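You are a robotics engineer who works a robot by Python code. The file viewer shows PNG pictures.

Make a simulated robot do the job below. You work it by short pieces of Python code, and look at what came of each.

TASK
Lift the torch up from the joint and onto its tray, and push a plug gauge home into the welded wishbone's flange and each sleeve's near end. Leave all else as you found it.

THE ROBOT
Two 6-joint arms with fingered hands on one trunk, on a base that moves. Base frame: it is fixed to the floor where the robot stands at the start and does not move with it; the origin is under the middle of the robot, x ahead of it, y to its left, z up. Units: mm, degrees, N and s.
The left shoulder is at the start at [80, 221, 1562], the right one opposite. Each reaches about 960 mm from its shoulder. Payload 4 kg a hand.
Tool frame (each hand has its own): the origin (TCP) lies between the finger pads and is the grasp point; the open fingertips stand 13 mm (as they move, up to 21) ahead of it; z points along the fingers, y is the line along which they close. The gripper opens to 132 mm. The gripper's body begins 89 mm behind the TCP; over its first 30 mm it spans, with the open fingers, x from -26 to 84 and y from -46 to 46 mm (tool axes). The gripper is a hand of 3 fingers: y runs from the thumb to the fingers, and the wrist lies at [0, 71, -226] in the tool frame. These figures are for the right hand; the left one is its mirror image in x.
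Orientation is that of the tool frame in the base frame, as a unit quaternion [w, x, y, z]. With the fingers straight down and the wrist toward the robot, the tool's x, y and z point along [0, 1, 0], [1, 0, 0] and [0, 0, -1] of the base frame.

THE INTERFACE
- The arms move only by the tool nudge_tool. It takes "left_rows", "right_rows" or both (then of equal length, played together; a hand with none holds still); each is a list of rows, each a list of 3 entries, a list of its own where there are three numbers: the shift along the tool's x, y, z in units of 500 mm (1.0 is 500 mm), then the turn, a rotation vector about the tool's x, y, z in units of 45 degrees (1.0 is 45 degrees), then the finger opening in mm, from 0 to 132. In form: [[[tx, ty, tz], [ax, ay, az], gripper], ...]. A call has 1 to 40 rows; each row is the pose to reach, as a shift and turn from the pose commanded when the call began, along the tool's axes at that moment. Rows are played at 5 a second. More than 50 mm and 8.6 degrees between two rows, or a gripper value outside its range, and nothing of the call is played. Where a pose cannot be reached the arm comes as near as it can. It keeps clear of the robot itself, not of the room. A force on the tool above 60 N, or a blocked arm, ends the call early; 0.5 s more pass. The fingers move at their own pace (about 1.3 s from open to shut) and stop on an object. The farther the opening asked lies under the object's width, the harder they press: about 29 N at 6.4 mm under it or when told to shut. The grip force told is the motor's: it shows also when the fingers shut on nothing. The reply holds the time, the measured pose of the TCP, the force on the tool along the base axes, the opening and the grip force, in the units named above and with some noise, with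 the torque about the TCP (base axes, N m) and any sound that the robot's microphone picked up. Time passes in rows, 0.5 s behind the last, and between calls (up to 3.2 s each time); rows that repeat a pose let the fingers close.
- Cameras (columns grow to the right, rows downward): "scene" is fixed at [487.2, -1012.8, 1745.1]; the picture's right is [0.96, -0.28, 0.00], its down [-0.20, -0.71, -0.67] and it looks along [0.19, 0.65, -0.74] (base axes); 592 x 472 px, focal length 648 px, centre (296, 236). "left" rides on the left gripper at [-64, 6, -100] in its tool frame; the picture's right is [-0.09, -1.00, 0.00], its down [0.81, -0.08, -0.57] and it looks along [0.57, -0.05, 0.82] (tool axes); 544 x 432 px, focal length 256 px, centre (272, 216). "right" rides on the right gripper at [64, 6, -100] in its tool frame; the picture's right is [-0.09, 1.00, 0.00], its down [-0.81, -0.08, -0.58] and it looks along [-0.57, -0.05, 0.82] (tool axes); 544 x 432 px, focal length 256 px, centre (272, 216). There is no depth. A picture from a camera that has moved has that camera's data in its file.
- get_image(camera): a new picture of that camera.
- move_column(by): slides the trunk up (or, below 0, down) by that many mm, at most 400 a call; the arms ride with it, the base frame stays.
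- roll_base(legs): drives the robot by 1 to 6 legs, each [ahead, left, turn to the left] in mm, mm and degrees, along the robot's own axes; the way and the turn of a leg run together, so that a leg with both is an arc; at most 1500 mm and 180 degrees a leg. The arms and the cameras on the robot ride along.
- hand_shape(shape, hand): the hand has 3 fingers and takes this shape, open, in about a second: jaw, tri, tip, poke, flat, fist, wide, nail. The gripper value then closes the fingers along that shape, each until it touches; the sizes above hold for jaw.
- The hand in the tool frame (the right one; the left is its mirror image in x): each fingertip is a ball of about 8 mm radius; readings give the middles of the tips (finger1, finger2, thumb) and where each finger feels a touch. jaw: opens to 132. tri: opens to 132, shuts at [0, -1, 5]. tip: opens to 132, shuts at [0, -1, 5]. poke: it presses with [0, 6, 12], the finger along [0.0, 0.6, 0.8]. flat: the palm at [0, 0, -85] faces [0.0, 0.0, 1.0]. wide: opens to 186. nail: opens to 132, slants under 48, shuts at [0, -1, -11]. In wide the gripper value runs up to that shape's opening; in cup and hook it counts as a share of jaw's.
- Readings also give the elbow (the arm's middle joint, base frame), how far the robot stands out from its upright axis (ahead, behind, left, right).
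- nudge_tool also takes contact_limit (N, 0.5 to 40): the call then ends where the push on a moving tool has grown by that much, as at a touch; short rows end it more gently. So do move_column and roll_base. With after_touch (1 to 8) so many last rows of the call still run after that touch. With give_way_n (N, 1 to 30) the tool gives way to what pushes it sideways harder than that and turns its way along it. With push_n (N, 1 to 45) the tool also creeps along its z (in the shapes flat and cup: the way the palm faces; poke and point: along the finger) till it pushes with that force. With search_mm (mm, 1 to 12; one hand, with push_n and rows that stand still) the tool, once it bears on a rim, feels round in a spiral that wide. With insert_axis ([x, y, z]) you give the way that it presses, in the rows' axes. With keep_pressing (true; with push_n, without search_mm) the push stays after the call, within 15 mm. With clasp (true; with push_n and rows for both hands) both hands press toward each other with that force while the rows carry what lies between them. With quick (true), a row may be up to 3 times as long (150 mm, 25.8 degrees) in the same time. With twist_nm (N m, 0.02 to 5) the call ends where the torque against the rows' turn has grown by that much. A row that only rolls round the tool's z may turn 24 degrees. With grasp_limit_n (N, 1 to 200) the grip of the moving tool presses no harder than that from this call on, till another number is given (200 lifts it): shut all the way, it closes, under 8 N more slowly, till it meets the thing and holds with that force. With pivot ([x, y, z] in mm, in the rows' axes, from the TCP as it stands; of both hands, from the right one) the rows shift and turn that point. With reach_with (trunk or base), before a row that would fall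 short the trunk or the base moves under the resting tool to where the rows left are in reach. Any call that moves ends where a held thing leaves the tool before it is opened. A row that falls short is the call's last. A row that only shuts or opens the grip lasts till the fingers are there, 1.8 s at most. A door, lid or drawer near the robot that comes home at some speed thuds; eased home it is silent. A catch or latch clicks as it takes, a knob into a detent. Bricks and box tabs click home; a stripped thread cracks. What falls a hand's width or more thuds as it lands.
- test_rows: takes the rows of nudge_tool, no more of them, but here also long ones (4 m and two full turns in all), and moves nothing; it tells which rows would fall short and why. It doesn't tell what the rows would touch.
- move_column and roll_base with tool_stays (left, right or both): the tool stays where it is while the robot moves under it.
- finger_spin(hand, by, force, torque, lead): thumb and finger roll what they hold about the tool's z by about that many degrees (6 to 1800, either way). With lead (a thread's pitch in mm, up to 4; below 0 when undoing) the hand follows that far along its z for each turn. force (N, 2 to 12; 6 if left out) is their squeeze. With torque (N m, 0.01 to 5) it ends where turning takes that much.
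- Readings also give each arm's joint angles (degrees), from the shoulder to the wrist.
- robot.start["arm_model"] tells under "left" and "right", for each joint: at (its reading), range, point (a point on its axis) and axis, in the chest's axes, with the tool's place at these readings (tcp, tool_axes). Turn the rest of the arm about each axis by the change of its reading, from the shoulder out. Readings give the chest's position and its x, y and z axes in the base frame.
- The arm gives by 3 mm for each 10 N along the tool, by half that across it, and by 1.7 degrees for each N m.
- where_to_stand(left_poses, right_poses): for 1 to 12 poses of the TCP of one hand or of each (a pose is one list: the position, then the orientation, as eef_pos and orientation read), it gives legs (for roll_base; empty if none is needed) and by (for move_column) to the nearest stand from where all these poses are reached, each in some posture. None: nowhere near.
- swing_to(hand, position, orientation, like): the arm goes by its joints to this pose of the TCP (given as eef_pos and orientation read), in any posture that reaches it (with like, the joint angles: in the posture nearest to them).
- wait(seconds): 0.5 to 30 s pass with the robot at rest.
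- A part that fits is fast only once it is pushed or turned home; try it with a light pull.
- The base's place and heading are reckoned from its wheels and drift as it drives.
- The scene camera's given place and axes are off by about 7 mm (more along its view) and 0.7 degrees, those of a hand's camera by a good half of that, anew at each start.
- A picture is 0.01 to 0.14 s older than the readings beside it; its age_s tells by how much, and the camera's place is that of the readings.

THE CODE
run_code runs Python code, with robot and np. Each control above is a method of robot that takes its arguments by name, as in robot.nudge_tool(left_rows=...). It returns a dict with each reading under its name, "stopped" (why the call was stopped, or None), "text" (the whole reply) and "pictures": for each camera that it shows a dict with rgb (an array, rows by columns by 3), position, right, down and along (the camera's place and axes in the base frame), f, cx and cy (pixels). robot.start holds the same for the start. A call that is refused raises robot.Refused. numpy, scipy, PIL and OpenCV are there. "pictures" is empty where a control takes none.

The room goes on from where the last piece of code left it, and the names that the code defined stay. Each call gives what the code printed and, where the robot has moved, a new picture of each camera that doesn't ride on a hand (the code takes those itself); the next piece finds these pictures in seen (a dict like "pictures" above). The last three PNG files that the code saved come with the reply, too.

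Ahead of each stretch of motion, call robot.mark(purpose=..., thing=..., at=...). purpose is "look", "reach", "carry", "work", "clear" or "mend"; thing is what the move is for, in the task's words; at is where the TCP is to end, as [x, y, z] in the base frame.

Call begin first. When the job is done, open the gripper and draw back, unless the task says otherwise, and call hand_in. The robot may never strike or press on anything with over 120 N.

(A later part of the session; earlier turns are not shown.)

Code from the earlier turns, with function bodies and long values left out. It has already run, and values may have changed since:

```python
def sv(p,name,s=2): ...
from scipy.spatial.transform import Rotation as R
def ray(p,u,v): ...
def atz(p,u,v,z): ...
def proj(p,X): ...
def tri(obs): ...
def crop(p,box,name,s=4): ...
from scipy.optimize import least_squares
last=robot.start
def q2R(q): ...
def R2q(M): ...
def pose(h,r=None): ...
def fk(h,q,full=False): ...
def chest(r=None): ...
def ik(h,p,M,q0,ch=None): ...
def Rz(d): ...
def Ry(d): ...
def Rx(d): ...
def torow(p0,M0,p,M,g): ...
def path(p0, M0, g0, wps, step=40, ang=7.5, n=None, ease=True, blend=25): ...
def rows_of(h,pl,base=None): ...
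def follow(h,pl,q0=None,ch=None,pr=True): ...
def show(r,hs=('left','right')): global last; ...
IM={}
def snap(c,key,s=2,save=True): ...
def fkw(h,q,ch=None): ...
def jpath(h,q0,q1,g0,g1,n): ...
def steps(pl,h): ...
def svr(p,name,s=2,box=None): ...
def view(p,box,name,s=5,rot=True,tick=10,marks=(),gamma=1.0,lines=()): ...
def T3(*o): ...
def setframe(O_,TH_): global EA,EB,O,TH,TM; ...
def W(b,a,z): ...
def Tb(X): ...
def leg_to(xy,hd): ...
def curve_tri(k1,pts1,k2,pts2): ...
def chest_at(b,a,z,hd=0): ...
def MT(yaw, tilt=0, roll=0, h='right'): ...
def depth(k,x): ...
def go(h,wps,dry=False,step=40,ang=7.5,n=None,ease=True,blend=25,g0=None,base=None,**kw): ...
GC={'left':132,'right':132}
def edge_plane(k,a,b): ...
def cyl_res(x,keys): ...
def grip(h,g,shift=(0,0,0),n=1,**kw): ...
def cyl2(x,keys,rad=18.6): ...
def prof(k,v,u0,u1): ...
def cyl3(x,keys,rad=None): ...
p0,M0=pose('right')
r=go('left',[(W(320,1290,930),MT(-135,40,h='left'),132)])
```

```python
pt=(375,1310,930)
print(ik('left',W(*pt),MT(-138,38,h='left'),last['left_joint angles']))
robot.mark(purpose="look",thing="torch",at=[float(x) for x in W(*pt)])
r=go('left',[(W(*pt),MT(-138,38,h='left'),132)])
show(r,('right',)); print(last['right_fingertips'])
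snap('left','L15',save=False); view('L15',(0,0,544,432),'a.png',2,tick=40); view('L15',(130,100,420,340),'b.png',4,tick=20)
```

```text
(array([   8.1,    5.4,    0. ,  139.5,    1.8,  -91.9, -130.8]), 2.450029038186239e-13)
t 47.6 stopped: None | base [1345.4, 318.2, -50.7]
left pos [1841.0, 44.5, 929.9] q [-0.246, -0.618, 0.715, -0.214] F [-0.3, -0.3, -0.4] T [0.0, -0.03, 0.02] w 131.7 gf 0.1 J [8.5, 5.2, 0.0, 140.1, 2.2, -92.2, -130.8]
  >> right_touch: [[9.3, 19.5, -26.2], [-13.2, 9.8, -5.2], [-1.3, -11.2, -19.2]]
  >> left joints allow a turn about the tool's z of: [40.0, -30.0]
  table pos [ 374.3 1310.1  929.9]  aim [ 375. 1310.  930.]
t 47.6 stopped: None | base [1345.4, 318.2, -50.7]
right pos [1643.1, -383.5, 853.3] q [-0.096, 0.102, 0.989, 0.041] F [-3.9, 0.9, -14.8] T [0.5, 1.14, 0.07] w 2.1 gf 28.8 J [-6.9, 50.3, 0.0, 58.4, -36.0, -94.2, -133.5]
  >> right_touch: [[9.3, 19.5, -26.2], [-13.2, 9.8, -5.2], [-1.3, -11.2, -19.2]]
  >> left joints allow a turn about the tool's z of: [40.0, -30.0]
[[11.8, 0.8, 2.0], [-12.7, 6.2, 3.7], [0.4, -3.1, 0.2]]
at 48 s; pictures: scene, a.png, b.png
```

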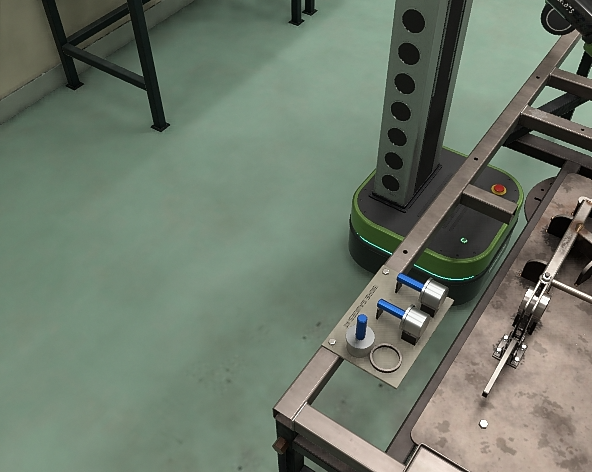

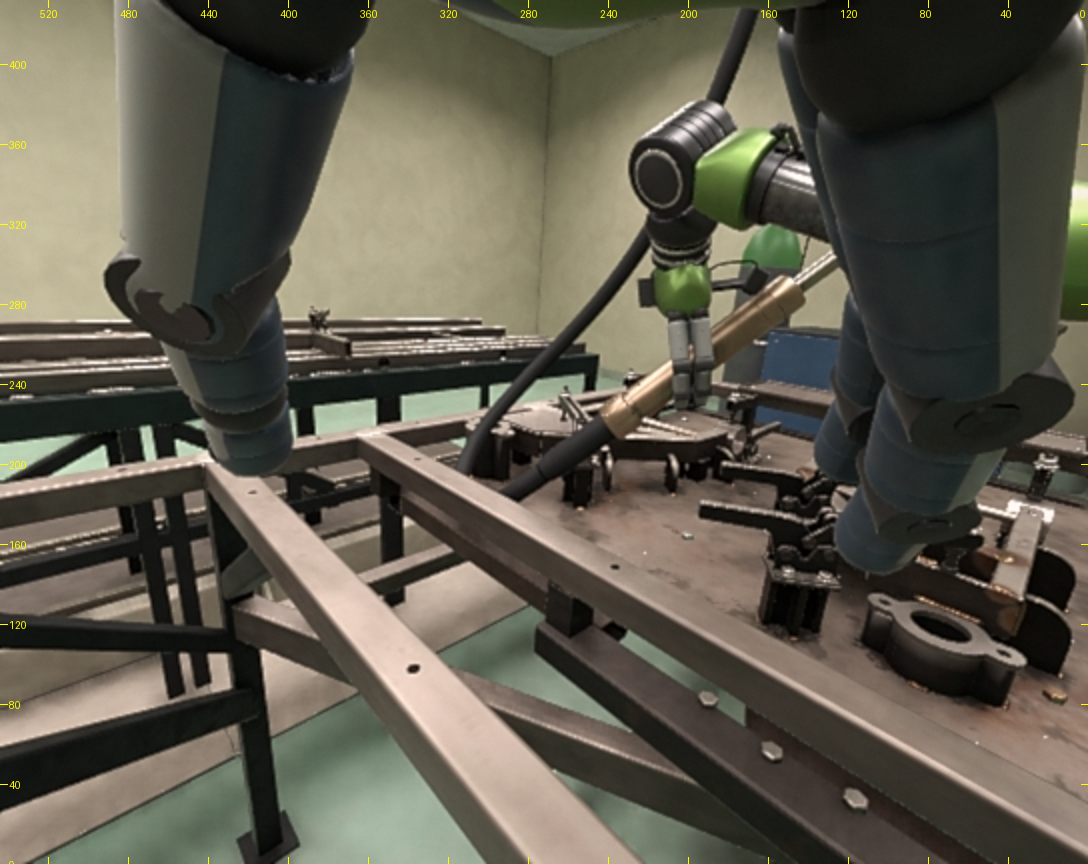

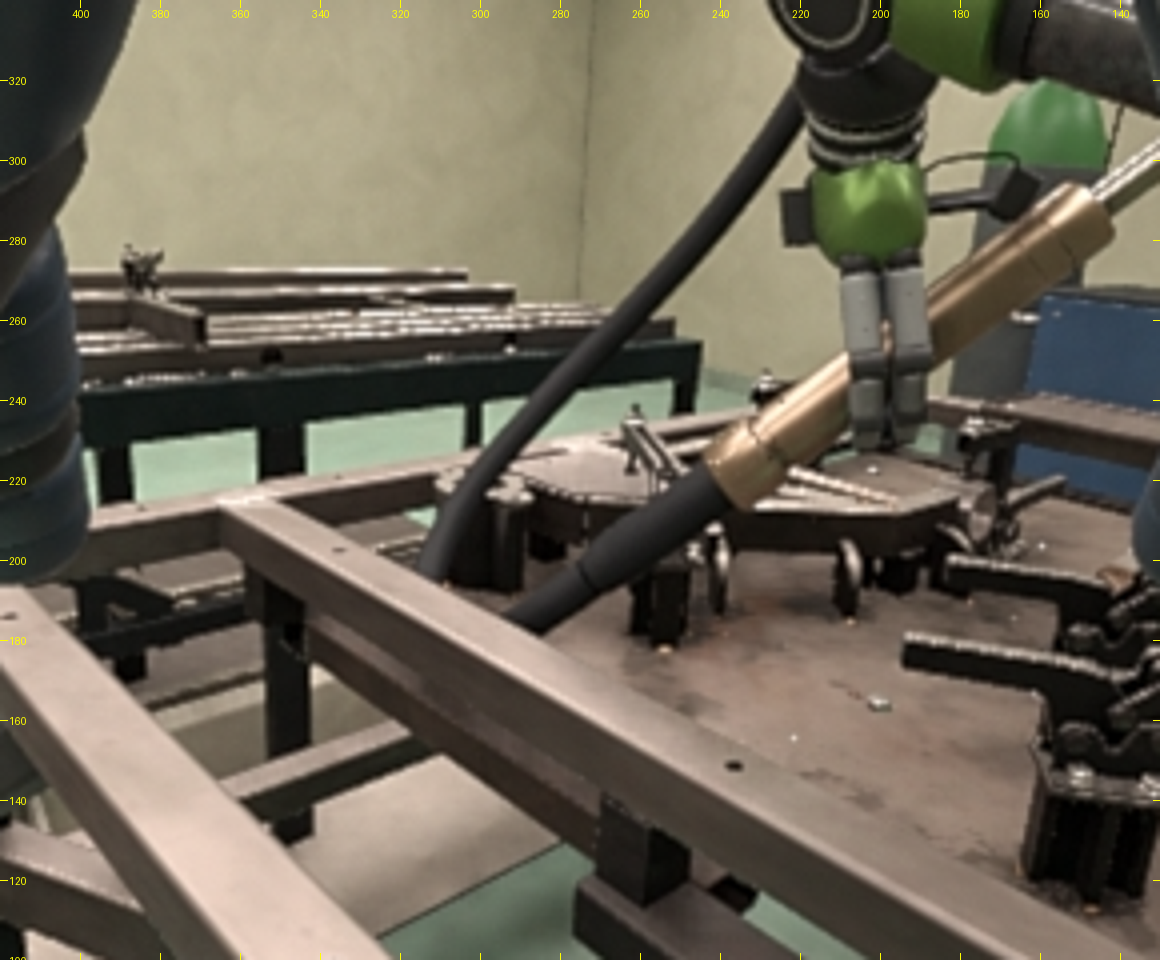

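```python
def onplane(k,u,v,p,n):
    o,d=ray(IM[k],u,v); return o+d*((p-o)@n)/(d@n)
p0,M0=pose('right')
for nm,u,v in [('front',146.5,288),('collar',235.5,223),('bootend',273.5,197),('hose',290,186),('tip1',194,231),('tip2',203,231),('cam',165,292)]:
    x=onplane('L15',u,v,p0+M0[:,1]*2,M0[:,1]); print(nm,M0.T@(x-p0),Tb(x))
snap('right','R15',save=False); view('R15',(0,0,544,432),'a.png',2,tick=40,gamma=.7)
```

```text
front [111.8   2.  -99.4] [511.6 825.2 972.9]
collar [-81.9   2.   16.9] [636.5 936.1 820.7]
bootend [-176.9    2.    70. ] [698.5 990.7 749.9]
hose [-220.7    2.    93.8] [ 727.3 1016.   717.9]
tip1 [10.   2.   8.6] [568.2 879.9 847. ]
tip2 [-9.2  2.   6.4] [583.2 891.9 845.3]
cam [  76.2    2.  -112.5] [541.2 848.2 978.6]
at 48 s; pictures: a.png
```

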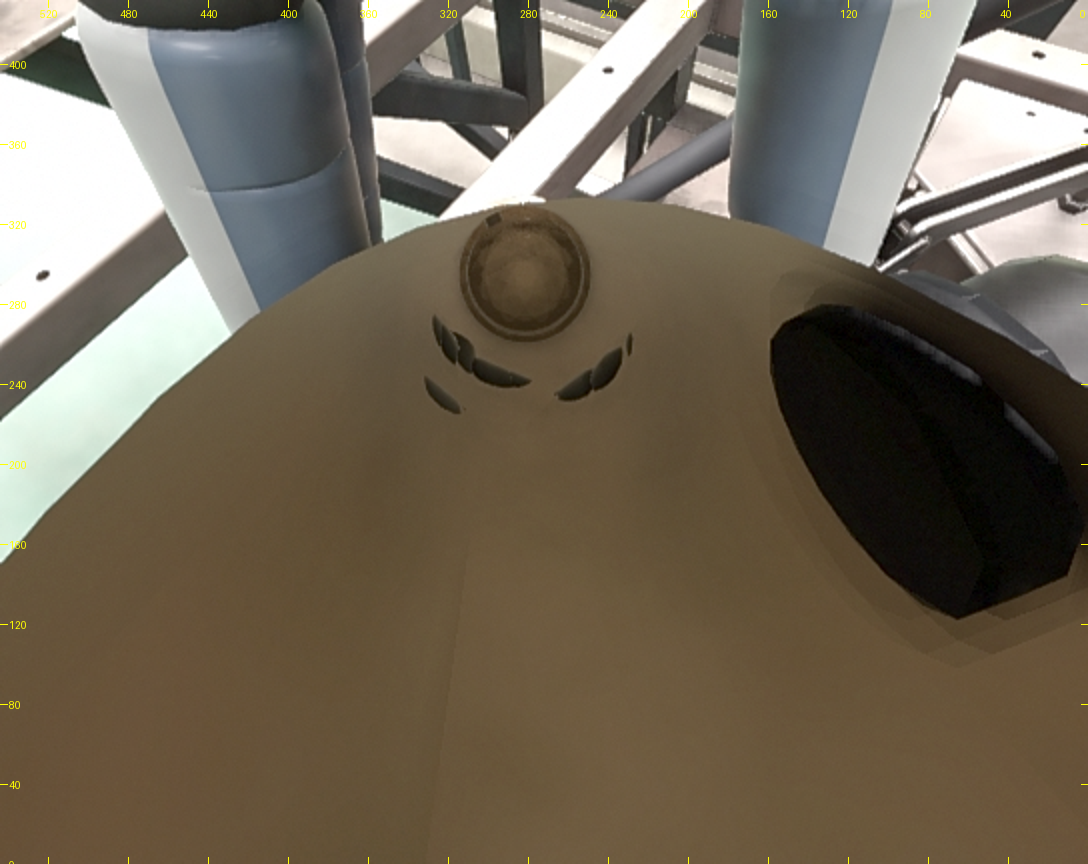

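```python
hdir=np.array([-193.7,0,116.3]); hdir/=np.linalg.norm(hdir)   # nozzle->hose direction in the tool frame
def slope(M): d=M@hdir; return np.degrees(np.arcsin(-d[2]))
M5=MT(122,29)@Rx(-3)
print(slope(M0),slope(M5))
robot.mark(purpose="carry",thing="torch",at=[float(x) for x in W(600,-5,760)])
r=go('right',[(W(570,860,985),M5,0)],step=10,ang=2.8,contact_limit=9)
p0,M0=pose('right'); print(last['right_fingertips'], 'T tool',M0.T@np.array(last['right_ft_torque'])*100,'F',TM.T@last['right_force'])
snap('right','R16',save=False); snap('left','L16',save=False); view('R16',(0,0,544,432),'b.png',2,tick=40); view('L16',(0,0,544,432),'a.png',2,tick=40)
```

```text
42.345372574980985 1.9457805961810877
t 54.3 stopped: None | base [1345.4, 318.2, -50.7]
right pos [1615.2, -390.7, 985.6] q [0.271, 0.149, 0.951, -0.019] F [1.1, 0.2, -14.8] T [0.44, 0.59, 0.1] w 1.0 gf 28.8 J [3.8, 36.9, 0.0, 104.0, -14.2, -95.1, -122.4]
  >> right_touch: [[10.5, 20.4, -29.1], [-13.6, 18.5, -16.9], [-2.8, -10.3, -19.3]]
  >> right joints allow a turn about the tool's z of: [30.0, -50.0]
  table pos [566.5 859.  985.6]  aim [570. 860. 985.]
[[11.8, 0.8, 2.0], [-12.9, 3.0, 2.7], [-0.4, -1.0, -0.6]] T tool [-24.7  69.7   7. ] F [  0.5   1.  -14.8]
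at 54 s; pictures: scene, b.png, a.png
```

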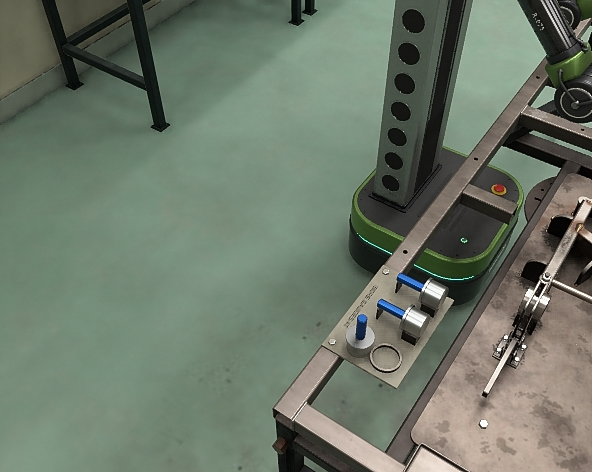

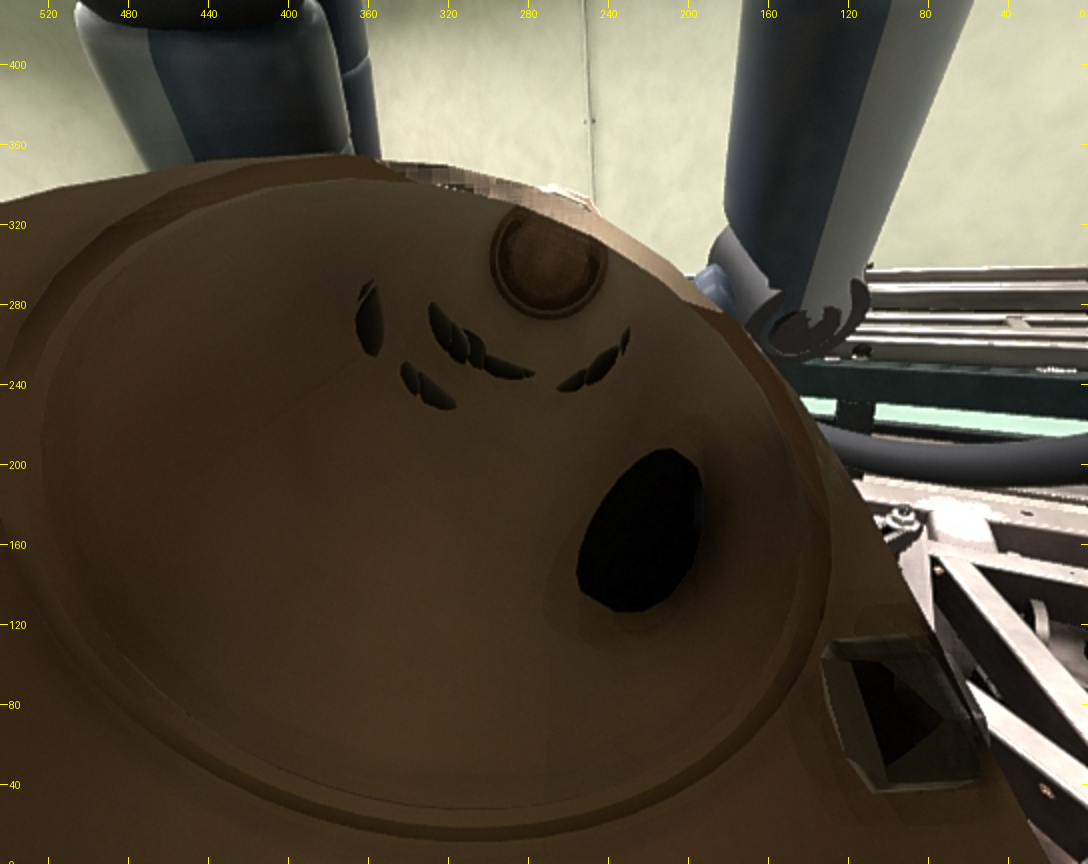

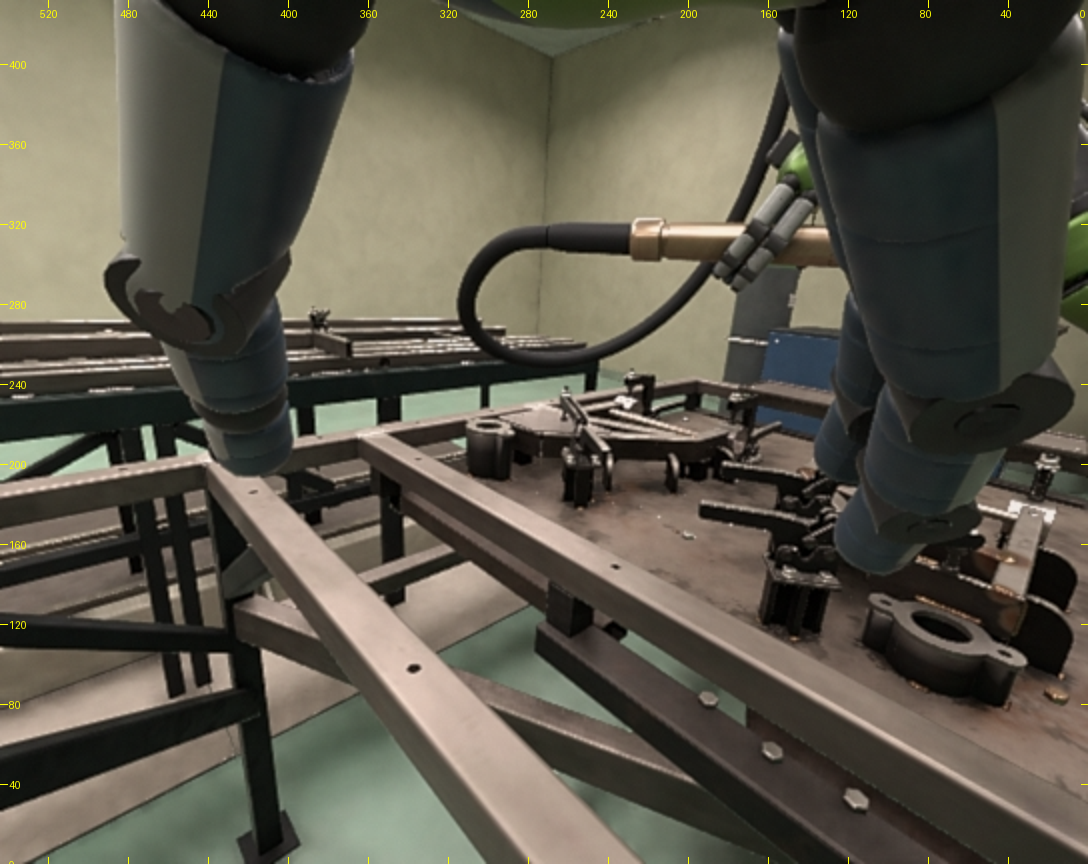

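```python
curve_tri('R3',[(370,163),(330,185),(295,215),(275,250),(262,300),(255,360),(250,430)],'R2',[(425,160),(400,185),(365,205),(345,240),(343,290),(348,360),(356,430)])
curve_tri('R2',[(345,240),(343,290),(348,360),(356,430)],'R1',[(294,262),(280,267),(262,273),(251,282),(247.5,295),(247.5,310),(252,370),(259,432)])
for nm,u,v in [('collar',220,312.5),('bootend',270,314),('mid',190,311),('front',130,307)]:
    x=onplane('L16',u,v,p0+M0[:,1]*3,M0[:,1]); print(nm,M0.T@(x-p0),Tb(x))
for u,v in [(262,253),(200,285),(175,325),(152,390)]:
    print([Tb(onplane('L16',u,v,W(0,a,0),EA)) for a in (650,750,850)])
print(Tb(last['right_elbow']),Tb(last['left_elbow']),Tb(last['chest position']))
view('L16',(110,220,330,420),'a.png',5)
```

```text
(370, 163) [1035.6 1121.3  665.6] 0.4 [406.4 178.6]
(330, 185) [960.4 959.7 764.3] 0.0 [374.9 199.4]
(295, 215) [861.7 839.2 893.8] 0.6 [352.2 227.4]
(275, 250) [ 791.3  784.9 1006.3] 0.2 [344.3 257.9]
(262, 300) [ 745.6  754.6 1118.7] 0.2 [343.6 299. ]
(255, 360) [ 725.6  737.  1218.2] 0.8 [347.  345.6]
(250, 430) [ 713.4  724.1 1309.3] 0.9 [352.3 397.7]
(345, 240) [842.3 804.9 938.3] 0.2 [247.5 296.9]
(343, 290) [ 781.2  760.1 1092.6] 0.5 [248.8 326.9]
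(348, 360) [ 737.7  732.5 1246.1] 0.7 [251.5 363.8]
(356, 430) [ 707.   717.8 1357.7] 0.2 [254.9 395.4]
collar [-91.2   3.   23.3] [ 640.7  910.1 1013.4]
bootend [-183.5    3.    81.5] [ 731.6  970.2 1011.8]
mid [-38.5   3.   -8.5] [ 589.2  876.2 1013.1]
front [ 61.5   3.  -66.8] [ 492.6  812.5 1010.6]
[array([999.2, 650. , 815.2]), array([903.9, 750. , 836.1]), array([808.7, 850. , 857. ])]
[array([740.6, 650. , 955.4]), array([680.4, 750. , 957.3]), array([620.1, 850. , 959.3])]
[array([ 678.1,  650. , 1069.6]), array([ 626.3,  750. , 1056. ]), array([ 574.5,  850. , 1042.5])]
[array([ 643. ,  650. , 1223.5]), array([ 595.9,  750. , 1189.2]), array([ 548.9,  850. , 1154.8])]
[183.7 860.6 944.9] [  -1.3 1332.   846.2] [-144.5 1102.  1220.5]
at 54 s; pictures: a.png
```

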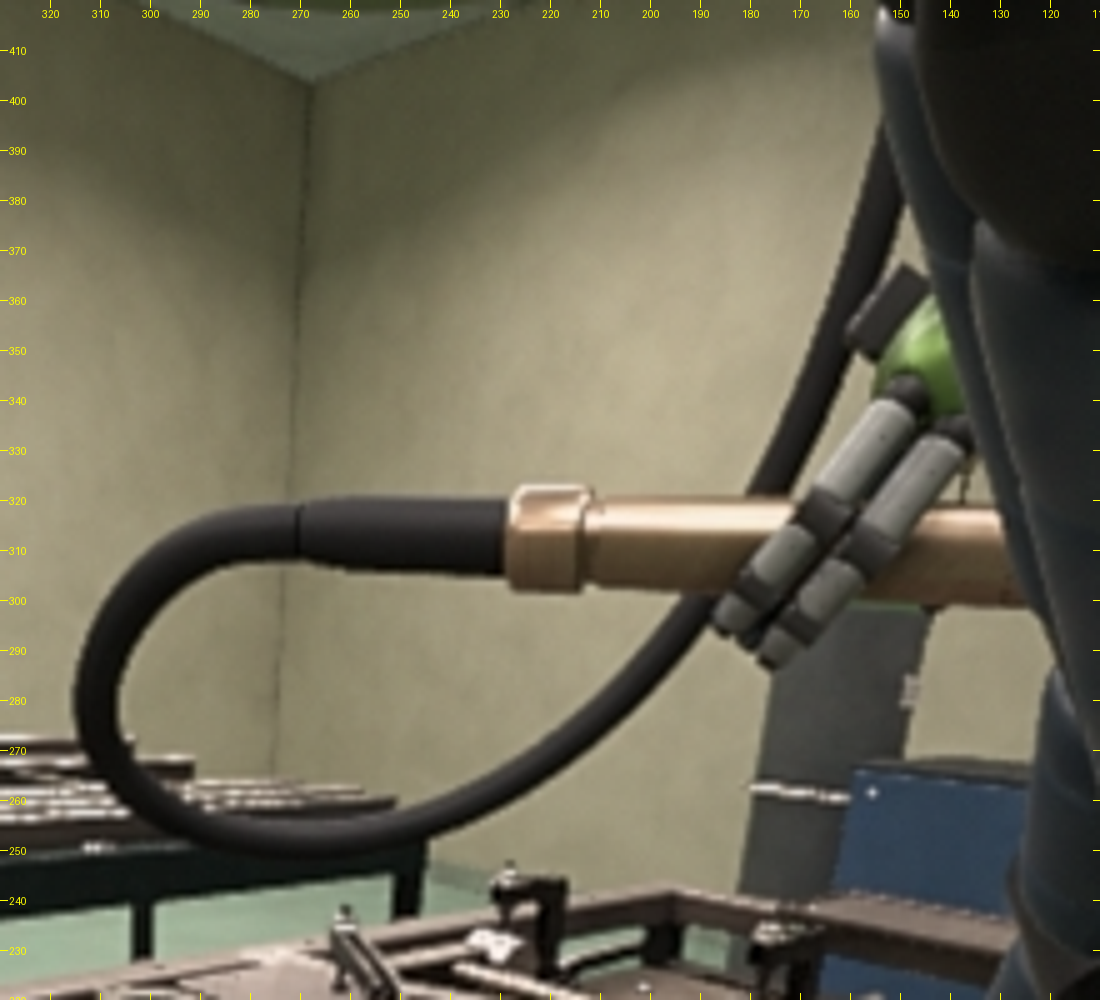

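```python
robot.mark(purpose="carry",thing="torch",at=[float(x) for x in W(580,-5,770)])
r=robot.roll_base(legs=[[-150,-110,0],[0,-350,0]],contact_limit=9); show(r)
p0,M0=pose('right'); print(Tb(p0),Tb([*last['robot x, y, heading'][:2],0]),last['right_fingertips'], 'T tool',M0.T@np.array(last['right_ft_torque'])*100,'F',TM.T@last['right_force'])
snap('right','R17',save=False); snap('left','L17',save=False); view('R17',(0,0,544,432),'b.png',1,tick=40); view('L17',(0,0,544,432),'a.png',2,tick=40)
```

```text
t 65.6 stopped: None | base [886.0, 139.2, -50.5]
left pos [1383.5, -133.4, 929.4] q [-0.246, -0.62, 0.714, -0.215] F [0.4, 0.5, -0.4] T [-0.02, 0.02, 0.01] w 131.7 gf 0.0 J [8.4, 5.1, 0.0, 140.1, 2.1, -92.1, -130.7]
right pos [1160.3, -568.1, 986.8] q [0.272, 0.146, 0.951, -0.02] F [0.5, -0.9, -15.2] T [0.47, 0.78, 0.32] w 1.0 gf 29.1 J [3.7, 36.8, 0.0, 104.1, -14.4, -95.0, -122.3]
  >> right_touch: [[12.9, 26.5, -51.0], [-12.2, 19.2, -17.6], [-3.4, -9.8, -18.9]]
[414.  395.2 986.8] [-306.2  633.4    0. ] [[11.9, 1.6, 3.2], [-12.9, 3.0, 2.7], [-0.4, -1.0, -0.6]] T tool [-34.   89.5 -12.4] F [  1.   -0.2 -15.2]
at 66 s; pictures: scene, b.png, a.png
```

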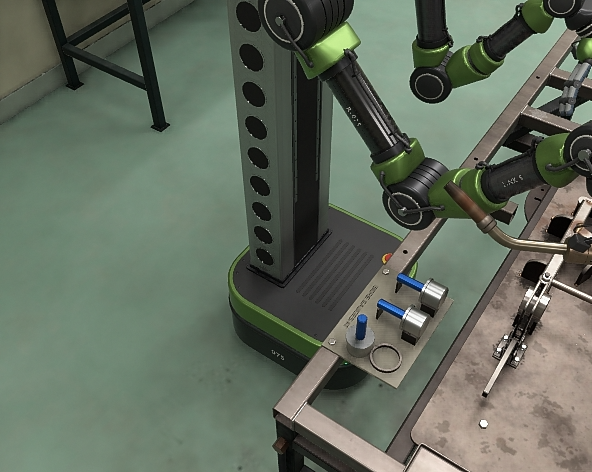

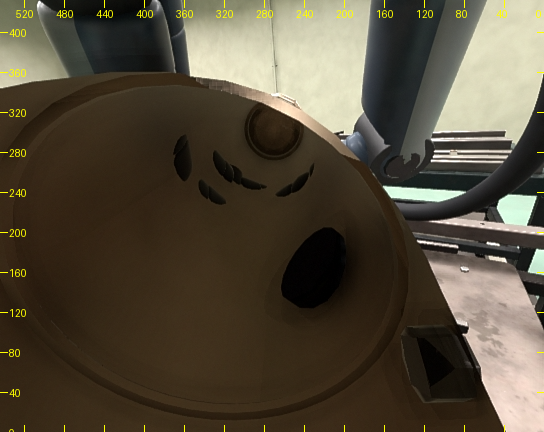

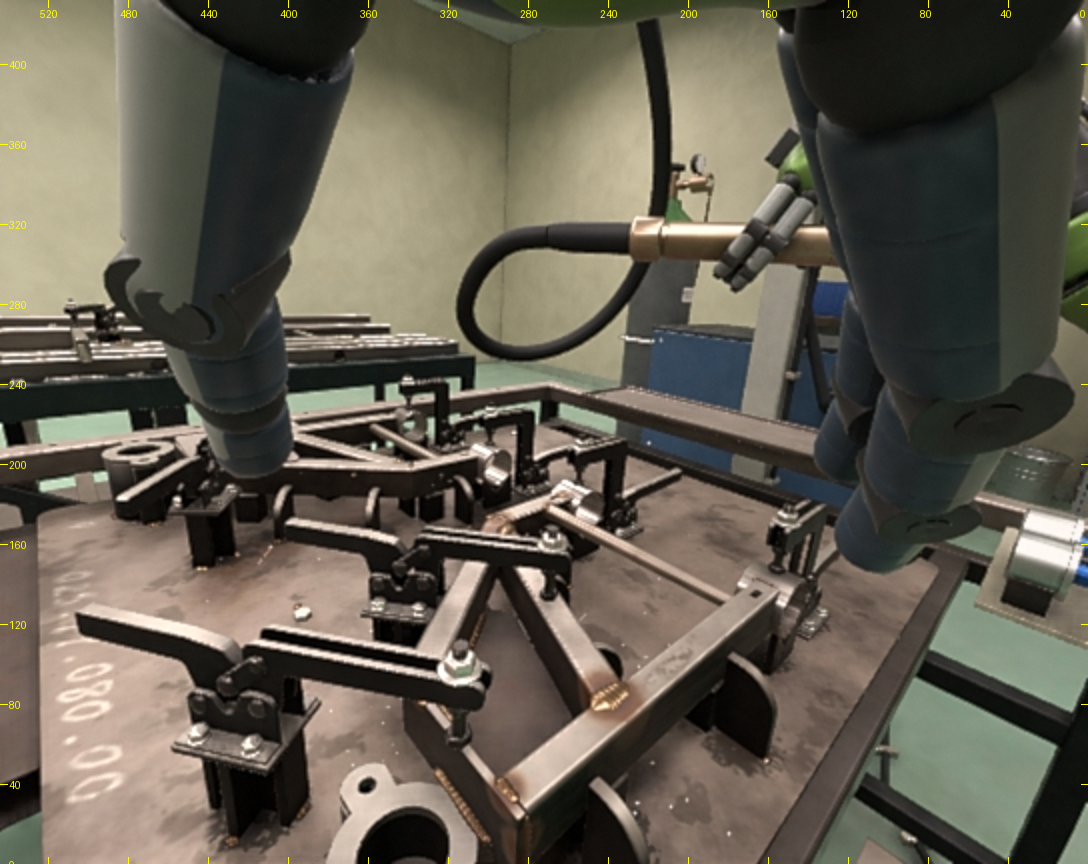

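```python
IM['S17']=seen['scene']
view('S17',(430,130,592,290),'a.png',6,rot=False)
view('L17',(0,130,300,270),'b.png',4)
# drift check with known fixture marks
for nm,u,v,z,old in [('ear',360,39.5,685,(366,836)),('bolt',393,126,645,(608,792)),('cl1end',504.5,124,765,(521,938)),('trayFL',232,238,735,None),('trayFR',205,238,735,None)]:
    print(nm,Tb(atz(IM['L17'],u,v,z)),old)
```

```text
ear [359.8 832.7 685. ] (366, 836)
bolt [596.6 789.7 645. ] (608, 792)
cl1end [502.1 937.5 765. ] (521, 938)
trayFL [842.8 -10.9 735. ] None
trayFR [ 777.6 -133.4  735. ] None
at 66 s; pictures: a.png, b.png
```

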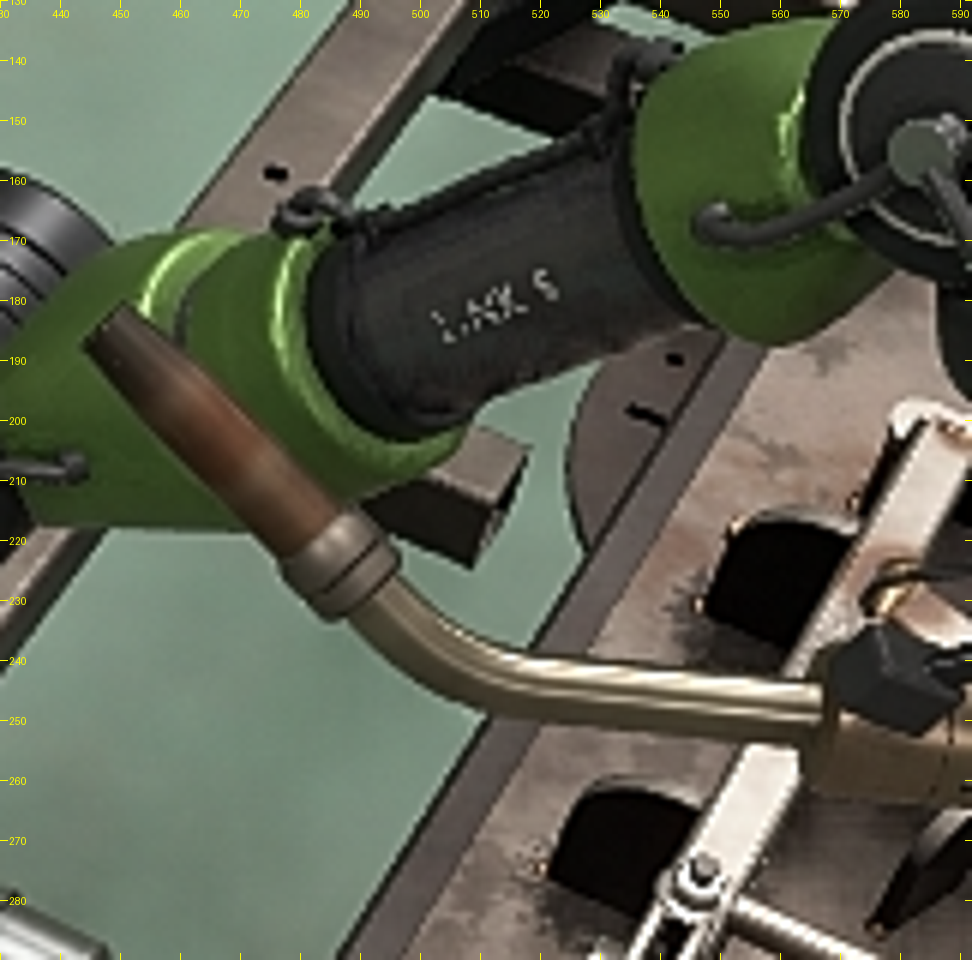

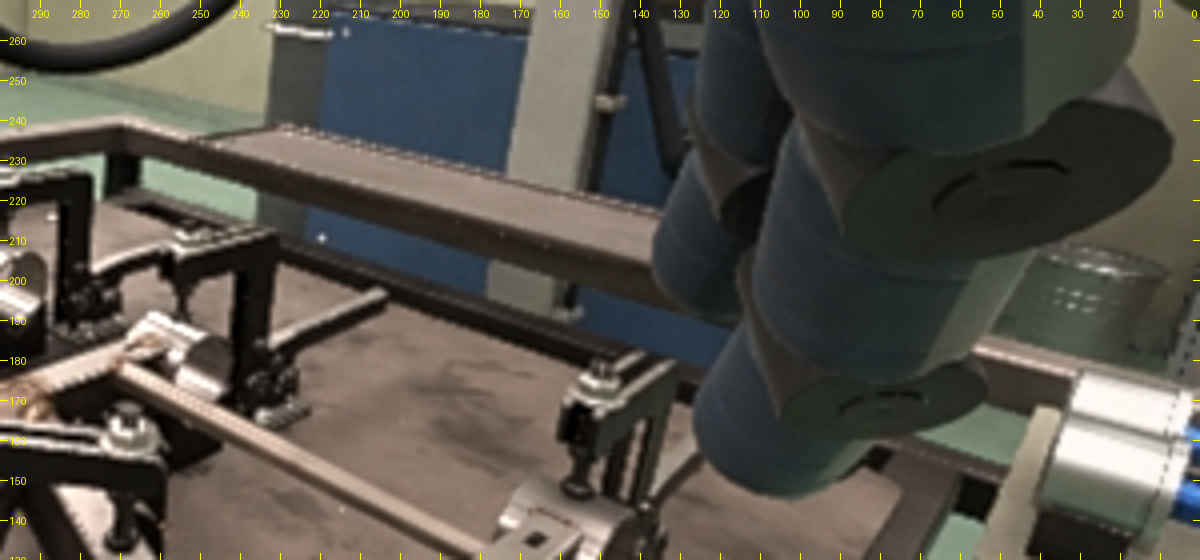

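```python
p0,M0=pose('right')
# torch model: along (toward hose), n (nozzle's side)
TOR=dict(front=(0,0),bend=(-73,2),neck=(-116,21),tip=(-184,80),collar=(218,0),boot=(327,0))
def torch_pts(x):
    c=np.array([0,x[0],x[1]]); d=np.array([-1,x[2],x[3]]); d/=np.linalg.norm(d)
    n=np.array([0,1.,0]); n-=d*(n@d); n/=np.linalg.norm(n); n=R.from_rotvec(d*np.radians(x[5])).apply(n)
    return {k:c+d*(a-x[4])+n*b for k,(a,b) in TOR.items()}
obs=[('S17','front',567,249),('S17','neck',487,224),('S17','tip',447.5,184),('L17','collar',220,312.5),('L17','boot',270,314)]
# scene camera offset from the stand's bolts
off=np.array([-2.5,2.6])*0
def res(x):
    Pp=torch_pts(x); out=[]
    for k,nm,u,v in obs: out+=list(proj(IM[k],p0+M0@Pp[nm]+(TM@np.r_[x[6:9]] if k[0]=='S' else 0))-[u,v])
    out+=[(x[0]-3)/2,(x[1]+32)/2]+list(x[6:9]/8)
    return out
s=least_squares(res,[3,-32,0,.6,115,0,0,0,0]); print(np.round(s.x,2).tolist(),s.fun)
TP=torch_pts(s.x)
for k,v in TP.items(): print(k,v,Tb(p0+M0@v))
```

```text
[3.79, -32.66, -0.19, 0.61, 104.55, 22.89, -1.64, 1.02, 2.27] [-0.5 -0.6  1.3  1.  -0.8 -0.3  1.7 -0.  -2.  -0.3  0.4 -0.3 -0.2  0.1
  0.3]
front [ 88.   20.8 -86.5] [ 303.1  344.8 1015.2]
bend [ 148.8   34.5 -124.5] [ 235.9  316.3 1016.4]
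neck [ 178.8   58.7 -151.5] [ 189.6  314.2 1024.7]
tip [ 216.5  123.4 -201.4] [ 105.8  334.8 1050.1]
collar [-95.5 -14.6  25.7] [ 501.7  434.7 1014.3]
boot [-187.3  -32.4   81.8] [ 601.   479.7 1013.8]
at 66 s; pictures: none, as the robot has not moved
```

```python
r=robot.roll_base(legs=[[85,-245,0]],contact_limit=9); show(r)
p0,M0=pose('right'); print(Tb(p0),Tb([*last['robot x, y, heading'][:2],0]),last['right_fingertips'], 'T tool',M0.T@np.array(last['right_ft_torque'])*100,'F',TM.T@last['right_force'])
snap('right','R18',save=False); snap('left','L18',save=False); snap('scene','S18',save=False); view('R18',(0,0,544,432),'b.png',1,tick=40); view('L18',(0,0,544,432),'a.png',2,tick=40)
view('S18',(250,200,592,472),'c.png',3,rot=False,tick=20,marks=[p0+M0@v for v in TP.values()])
```

```text
t 71.5 stopped: None | base [754.9, -87.3, -50.5]
left pos [1247.2, -358.8, 928.9] q [-0.246, -0.62, 0.713, -0.214] F [-0.1, 0.0, 0.4] T [0.0, 0.01, -0.01] w 131.7 gf 0.0 J [8.4, 5.1, 0.0, 140.1, 2.1, -92.1, -130.7]
right pos [1025.6, -793.3, 985.5] q [0.271, 0.144, 0.951, -0.024] F [1.8, 0.7, -14.9] T [0.29, 0.75, 0.2] w 1.2 gf 29.2 J [3.5, 36.6, 0.0, 104.4, -14.8, -94.7, -122.2]
  >> right_touch: [[12.8, 25.7, -51.2], [-12.1, 18.8, -16.0], [-3.0, -10.3, -20.9]]
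[502.1 148.  985.5] [-214.8  388.2    0. ] [[11.9, 1.6, 3.2], [-12.9, 3.0, 2.7], [0.6, 1.2, -1.1]] T tool [-14.4  80.8 -11.6] F [  0.6   1.8 -14.9]
at 72 s; pictures: scene, b.png, a.png, c.png
```

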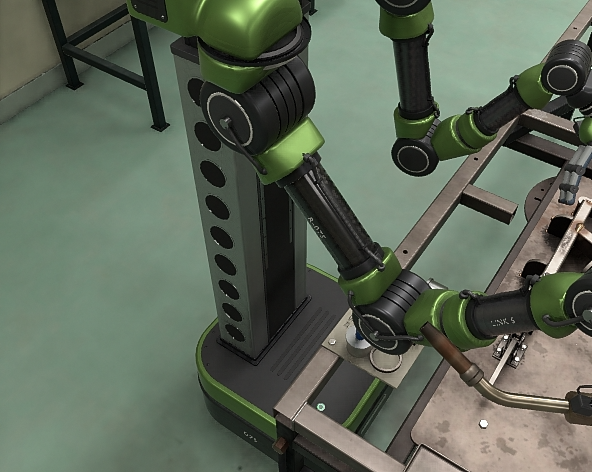

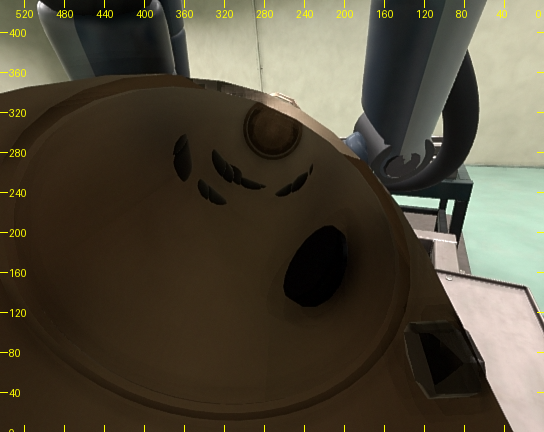

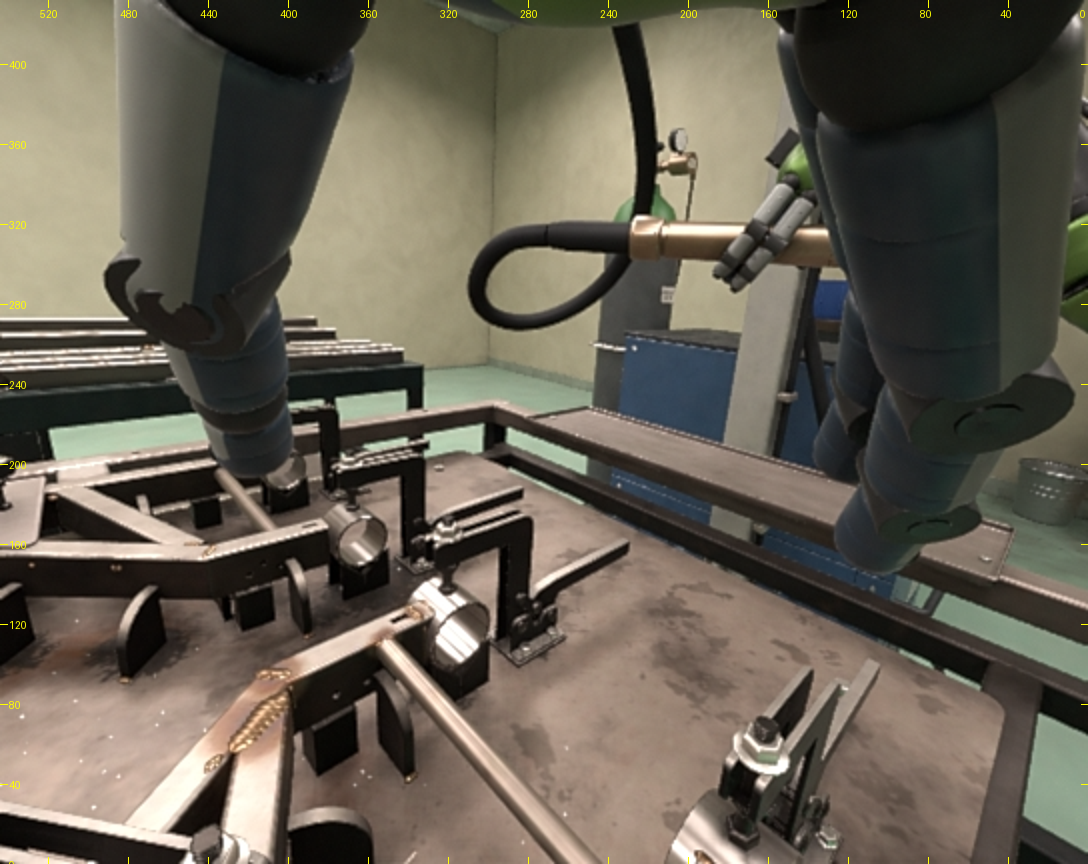

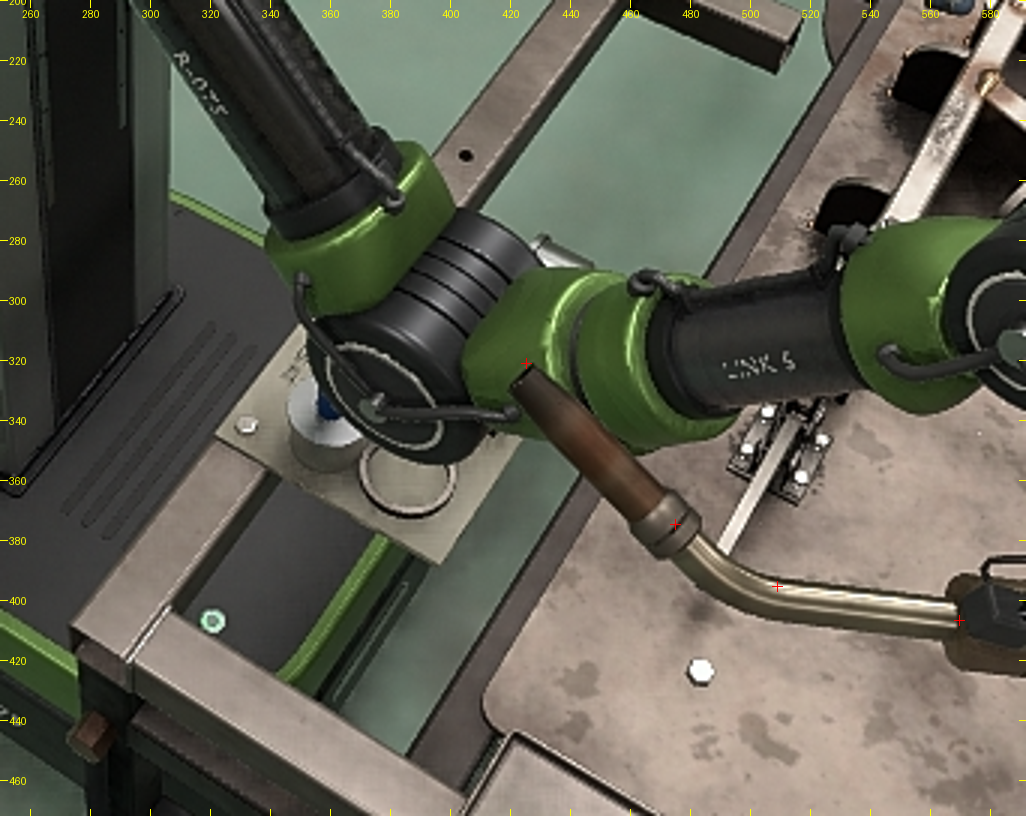

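```python
view('L18',(20,120,300,250),'a.png',4); view('R18',(0,100,160,220),'b.png',6)
for nm,o in dict(NL=[('L18',44.5,142),('S18',421,444)],FR=[('L18',250,228.5),('R18',15,145)],clampend=[('L18',107,100),('S0',485,394)],clscr=[('L18',162,68),('S0',547,274.5)]).items():
    x,e=T3(*o); print(nm,Tb(x),e)
for z in (728,738):
  for nm,k,u,v in [('NL','L18',44.5,142),('NR','L18',38,166.5),('FL','L18',277,222.5),('FR','L18',250,228.5),('FR','R18',15,145),('NL','S18',421,444)]:
    print(z,nm,k,Tb(atz(IM[k],u,v,z)))
```

```text
NL [233.   89.8 730.2] [array([2.4, 0.7]), array([-1.8, -1.1])]
FR [897.2 -91.5 723.3] [array([0.8, 1.4]), array([-1.1, -4.2])]
clampend [281.8 254.6 696.8] [array([2.2, 1. ]), array([-1.6, -0.7])]
clscr [281.7 489.1 796.3] [array([3.7, 2.3]), array([-1.7, -0.4])]
728 NL L18 [229.7  83.7 728. ]
728 NR L18 [234.2 -65.8 728. ]
728 FL L18 [857.7  88.1 728. ]
728 FR L18 [867.1 -62.8 728. ]
728 FR R18 [901.7 -90.  728. ]
728 NL S18 [236.2  90.9 728. ]
738 NL L18 [229.6 108.4 738. ]
738 NR L18 [233.9 -34.9 738. ]
738 FL L18 [831.4 112.6 738. ]
738 FR L18 [840.4 -32.1 738. ]
738 FR R18 [885.8 -84.1 738. ]
738 NL S18 [237.1  86.  738. ]
at 72 s; pictures: a.png, b.png
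```

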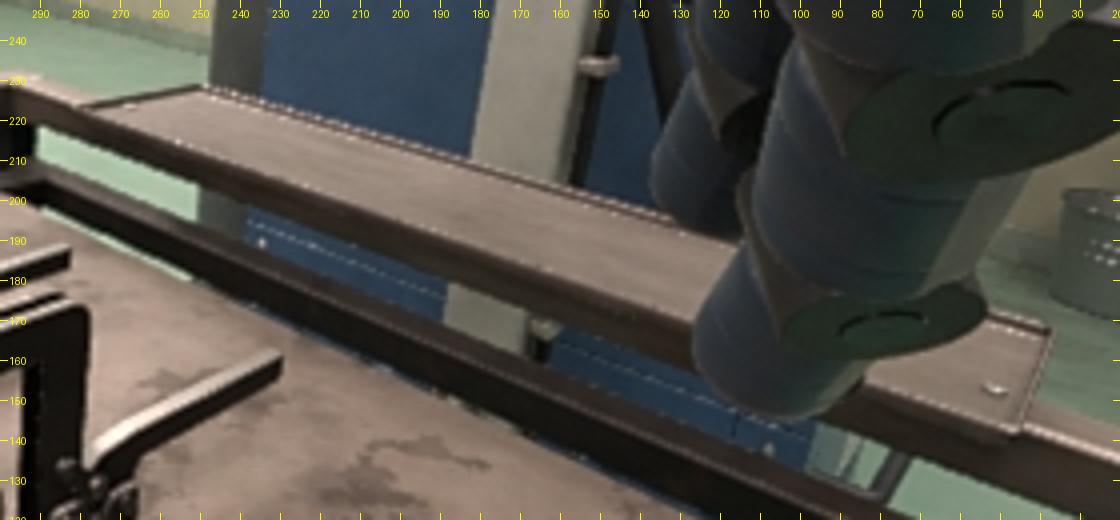

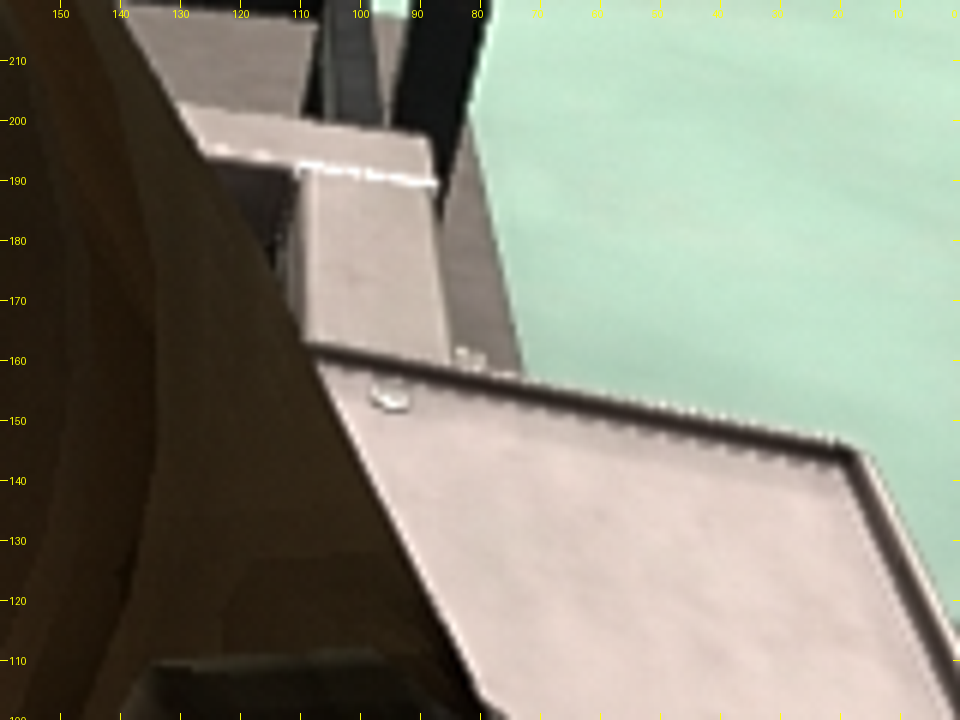

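```python
d_t=TP['boot']-TP['front']; d_t/=np.linalg.norm(d_t)
n_t=TP['tip']-TP['front']; n_t-=d_t*(n_t@d_t); n_t/=np.linalg.norm(n_t)
c_t=np.array([0,3.8,-32.7])
def torch_pose(b,a,z,head=6,pitch=2.5,roll=8):
    Rw=TM@Rz(head)@Ry(pitch)@Rx(roll)   # columns: toward hose, nozzle side, up
    Rt=np.array([d_t,n_t,np.cross(d_t,n_t)]).T
    M=Rw@Rt.T
    return W(b,a,z)-M@c_t, M
pT,MTt=torch_pose(575,-18,835)
print(Tb(pT),TM.T@MTt*10)
for k,v in TP.items(): print(k,Tb(pT+MTt@v))
for t in last['right_fingertips']: print(Tb(pT+MTt@np.array(t)))
pl=go('right',[(pT,MTt,0)],dry=True,step=14,ang=2.5)
for z in (835,765):
    pp,MM=torch_pose(575,-18,z); q,e=ik('right',pp,MM,last['right_joint angles']); c,C=chest(); print(q,e,[Tb(c+C@x) for x in fk('right',q,True)[2][3:6]])
```

```text
[592.  -24.4 807.6] [[-8.3 -2.7  4.9]
 [-3.6  9.3 -0.9]
 [-4.3 -2.5 -8.7]]
front [471.1 -28.9 839.5]
bend [398.4 -34.6 843. ]
neck [353.8 -20.4 847.5]
tip [280.5  30.7 858.7]
collar [687.7  -6.2 830. ]
boot [796.    5.2 825.3]
[583.3 -27.4 799.2]
[603.2 -17.2 810. ]
[590.7 -23.4 808. ]
rows 21 worst 5.892051928627593e-13 q [  10.3   38.7    0.    63.5  -41.3  -57.7 -101.4]
[  10.3   38.7    0.    63.5  -41.3  -57.7 -101.4] 1.3425864793173018e-13 [array([125.4, 120.4, 950.8]), array([238.6, 100.4, 936.9]), array([462.5,  61. , 986. ])]
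[ 10.3  38.7   0.   51.9 -47.4 -49.3 -91.2] 3.707771410452178e-13 [array([125.4, 120.5, 950.8]), array([233.5, 101.4, 913.9]), array([462.6,  61. , 916. ])]
at 72 s; pictures: none, as the robot has not moved
```

```python
def segd(p,a,b):
    t=np.clip((p-a)@(b-a)/((b-a)@(b-a)),0,1); return np.linalg.norm(p-a-t*(b-a))
def check(pl):
    q=np.array(last['right_joint angles']); c,C=chest(); out=[]
    for p,M,g in pl:
        q,e=ik('right',p,M,q); J=[c+C@x for x in fk('right',q,True)[2]]
        out.append(round(min(min(segd(p+M@TP[k],J[3],J[4]),segd(p+M@TP[k],J[4],J[5])) for k in ('tip','neck'))))
    print(out)
check(pl)
for k,v in TP.items(): print(k,Tb(p0+M0@v))
c,C=chest(); print([Tb(c+C@x) for x in fk('right',last['right_joint angles'],True)[2][3:6]])
```

```text
[73, 70, 68, 65, 63, 62, 61, 61, 61, 62, 64, 66, 70, 73, 77, 82, 88, 93, 100, 105, 107]
front [ 391.1   97.6 1013.8]
bend [ 323.9   69.1 1014.9]
neck [ 277.7   67.  1023. ]
tip [ 193.7   87.6 1047.9]
collar [ 589.6  187.9 1013.1]
boot [ 688.8  233.  1012.7]
[array([118.8, 152.2, 941.2]), array([ 217.1,  146.9, 1002.2]), array([ 363.6,  138.9, 1182.7])]
at 72 s; pictures: none, as the robot has not moved
```

```python
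pm,Mm=torch_pose(550,50,905,head=22,pitch=1,roll=14)
pl=go('right',[(pm,Mm,0),(pT,MTt,0)],dry=True,step=14,ang=2.5); check(pl)
```

```text
rows 21 worst 9.560994857490372e-13 q [  10.3   38.7    0.    63.5  -41.3  -57.7 -101.4]
[74, 72, 71, 71, 72, 74, 77, 80, 84, 88, 93, 98, 99, 98, 98, 98, 99, 101, 103, 106, 107]
at 72 s; pictures: none, as the robot has not moved
```

```python
robot.mark(purpose="carry",thing="torch",at=[float(x) for x in torch_pose(575,-18,765)[0]])
r=go('right',[(pm,Mm,0),(pT,MTt,0)],step=14,ang=2.5,contact_limit=9)
p0,M0=pose('right'); print(last['right_fingertips'], 'T tool',M0.T@np.array(last['right_ft_torque'])*100,'F',TM.T@last['right_force'])
snap('right','R19',save=False); snap('left','L19',save=False); view('R19',(0,0,544,432),'b.png',1,tick=40); view('L19',(0,0,544,432),'a.png',2,tick=40,marks=[p0+M0@v for v in TP.values()])
```

```text
t 82.8 stopped: None | base [755.0, -87.3, -50.5]
right pos [949.1, -972.7, 807.4] q [0.182, 0.256, 0.931, -0.185] F [0.6, 0.0, -14.7] T [-0.2, 0.93, 0.55] w 0.0 gf 29.3 J [10.2, 37.6, 0.0, 65.9, -41.3, -58.3, -101.9]
  >> right_touch: [-, [-14.3, 23.1, -17.0], [5.3, -32.2, -60.2]]
  >> right joints allow a turn about the tool's z of: [300.0, -50.0]
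  table pos [591.9 -25.1 807.4]  aim [592.  -24.4 807.6]
[[12.2, 0.3, 2.3], [-11.3, 5.0, 3.5], [-0.1, 1.4, -1.9]] T tool [ 30.3  49.7 -93.2] F [  0.4   0.5 -14.7]
at 83 s; pictures: scene, b.png, a.png
```

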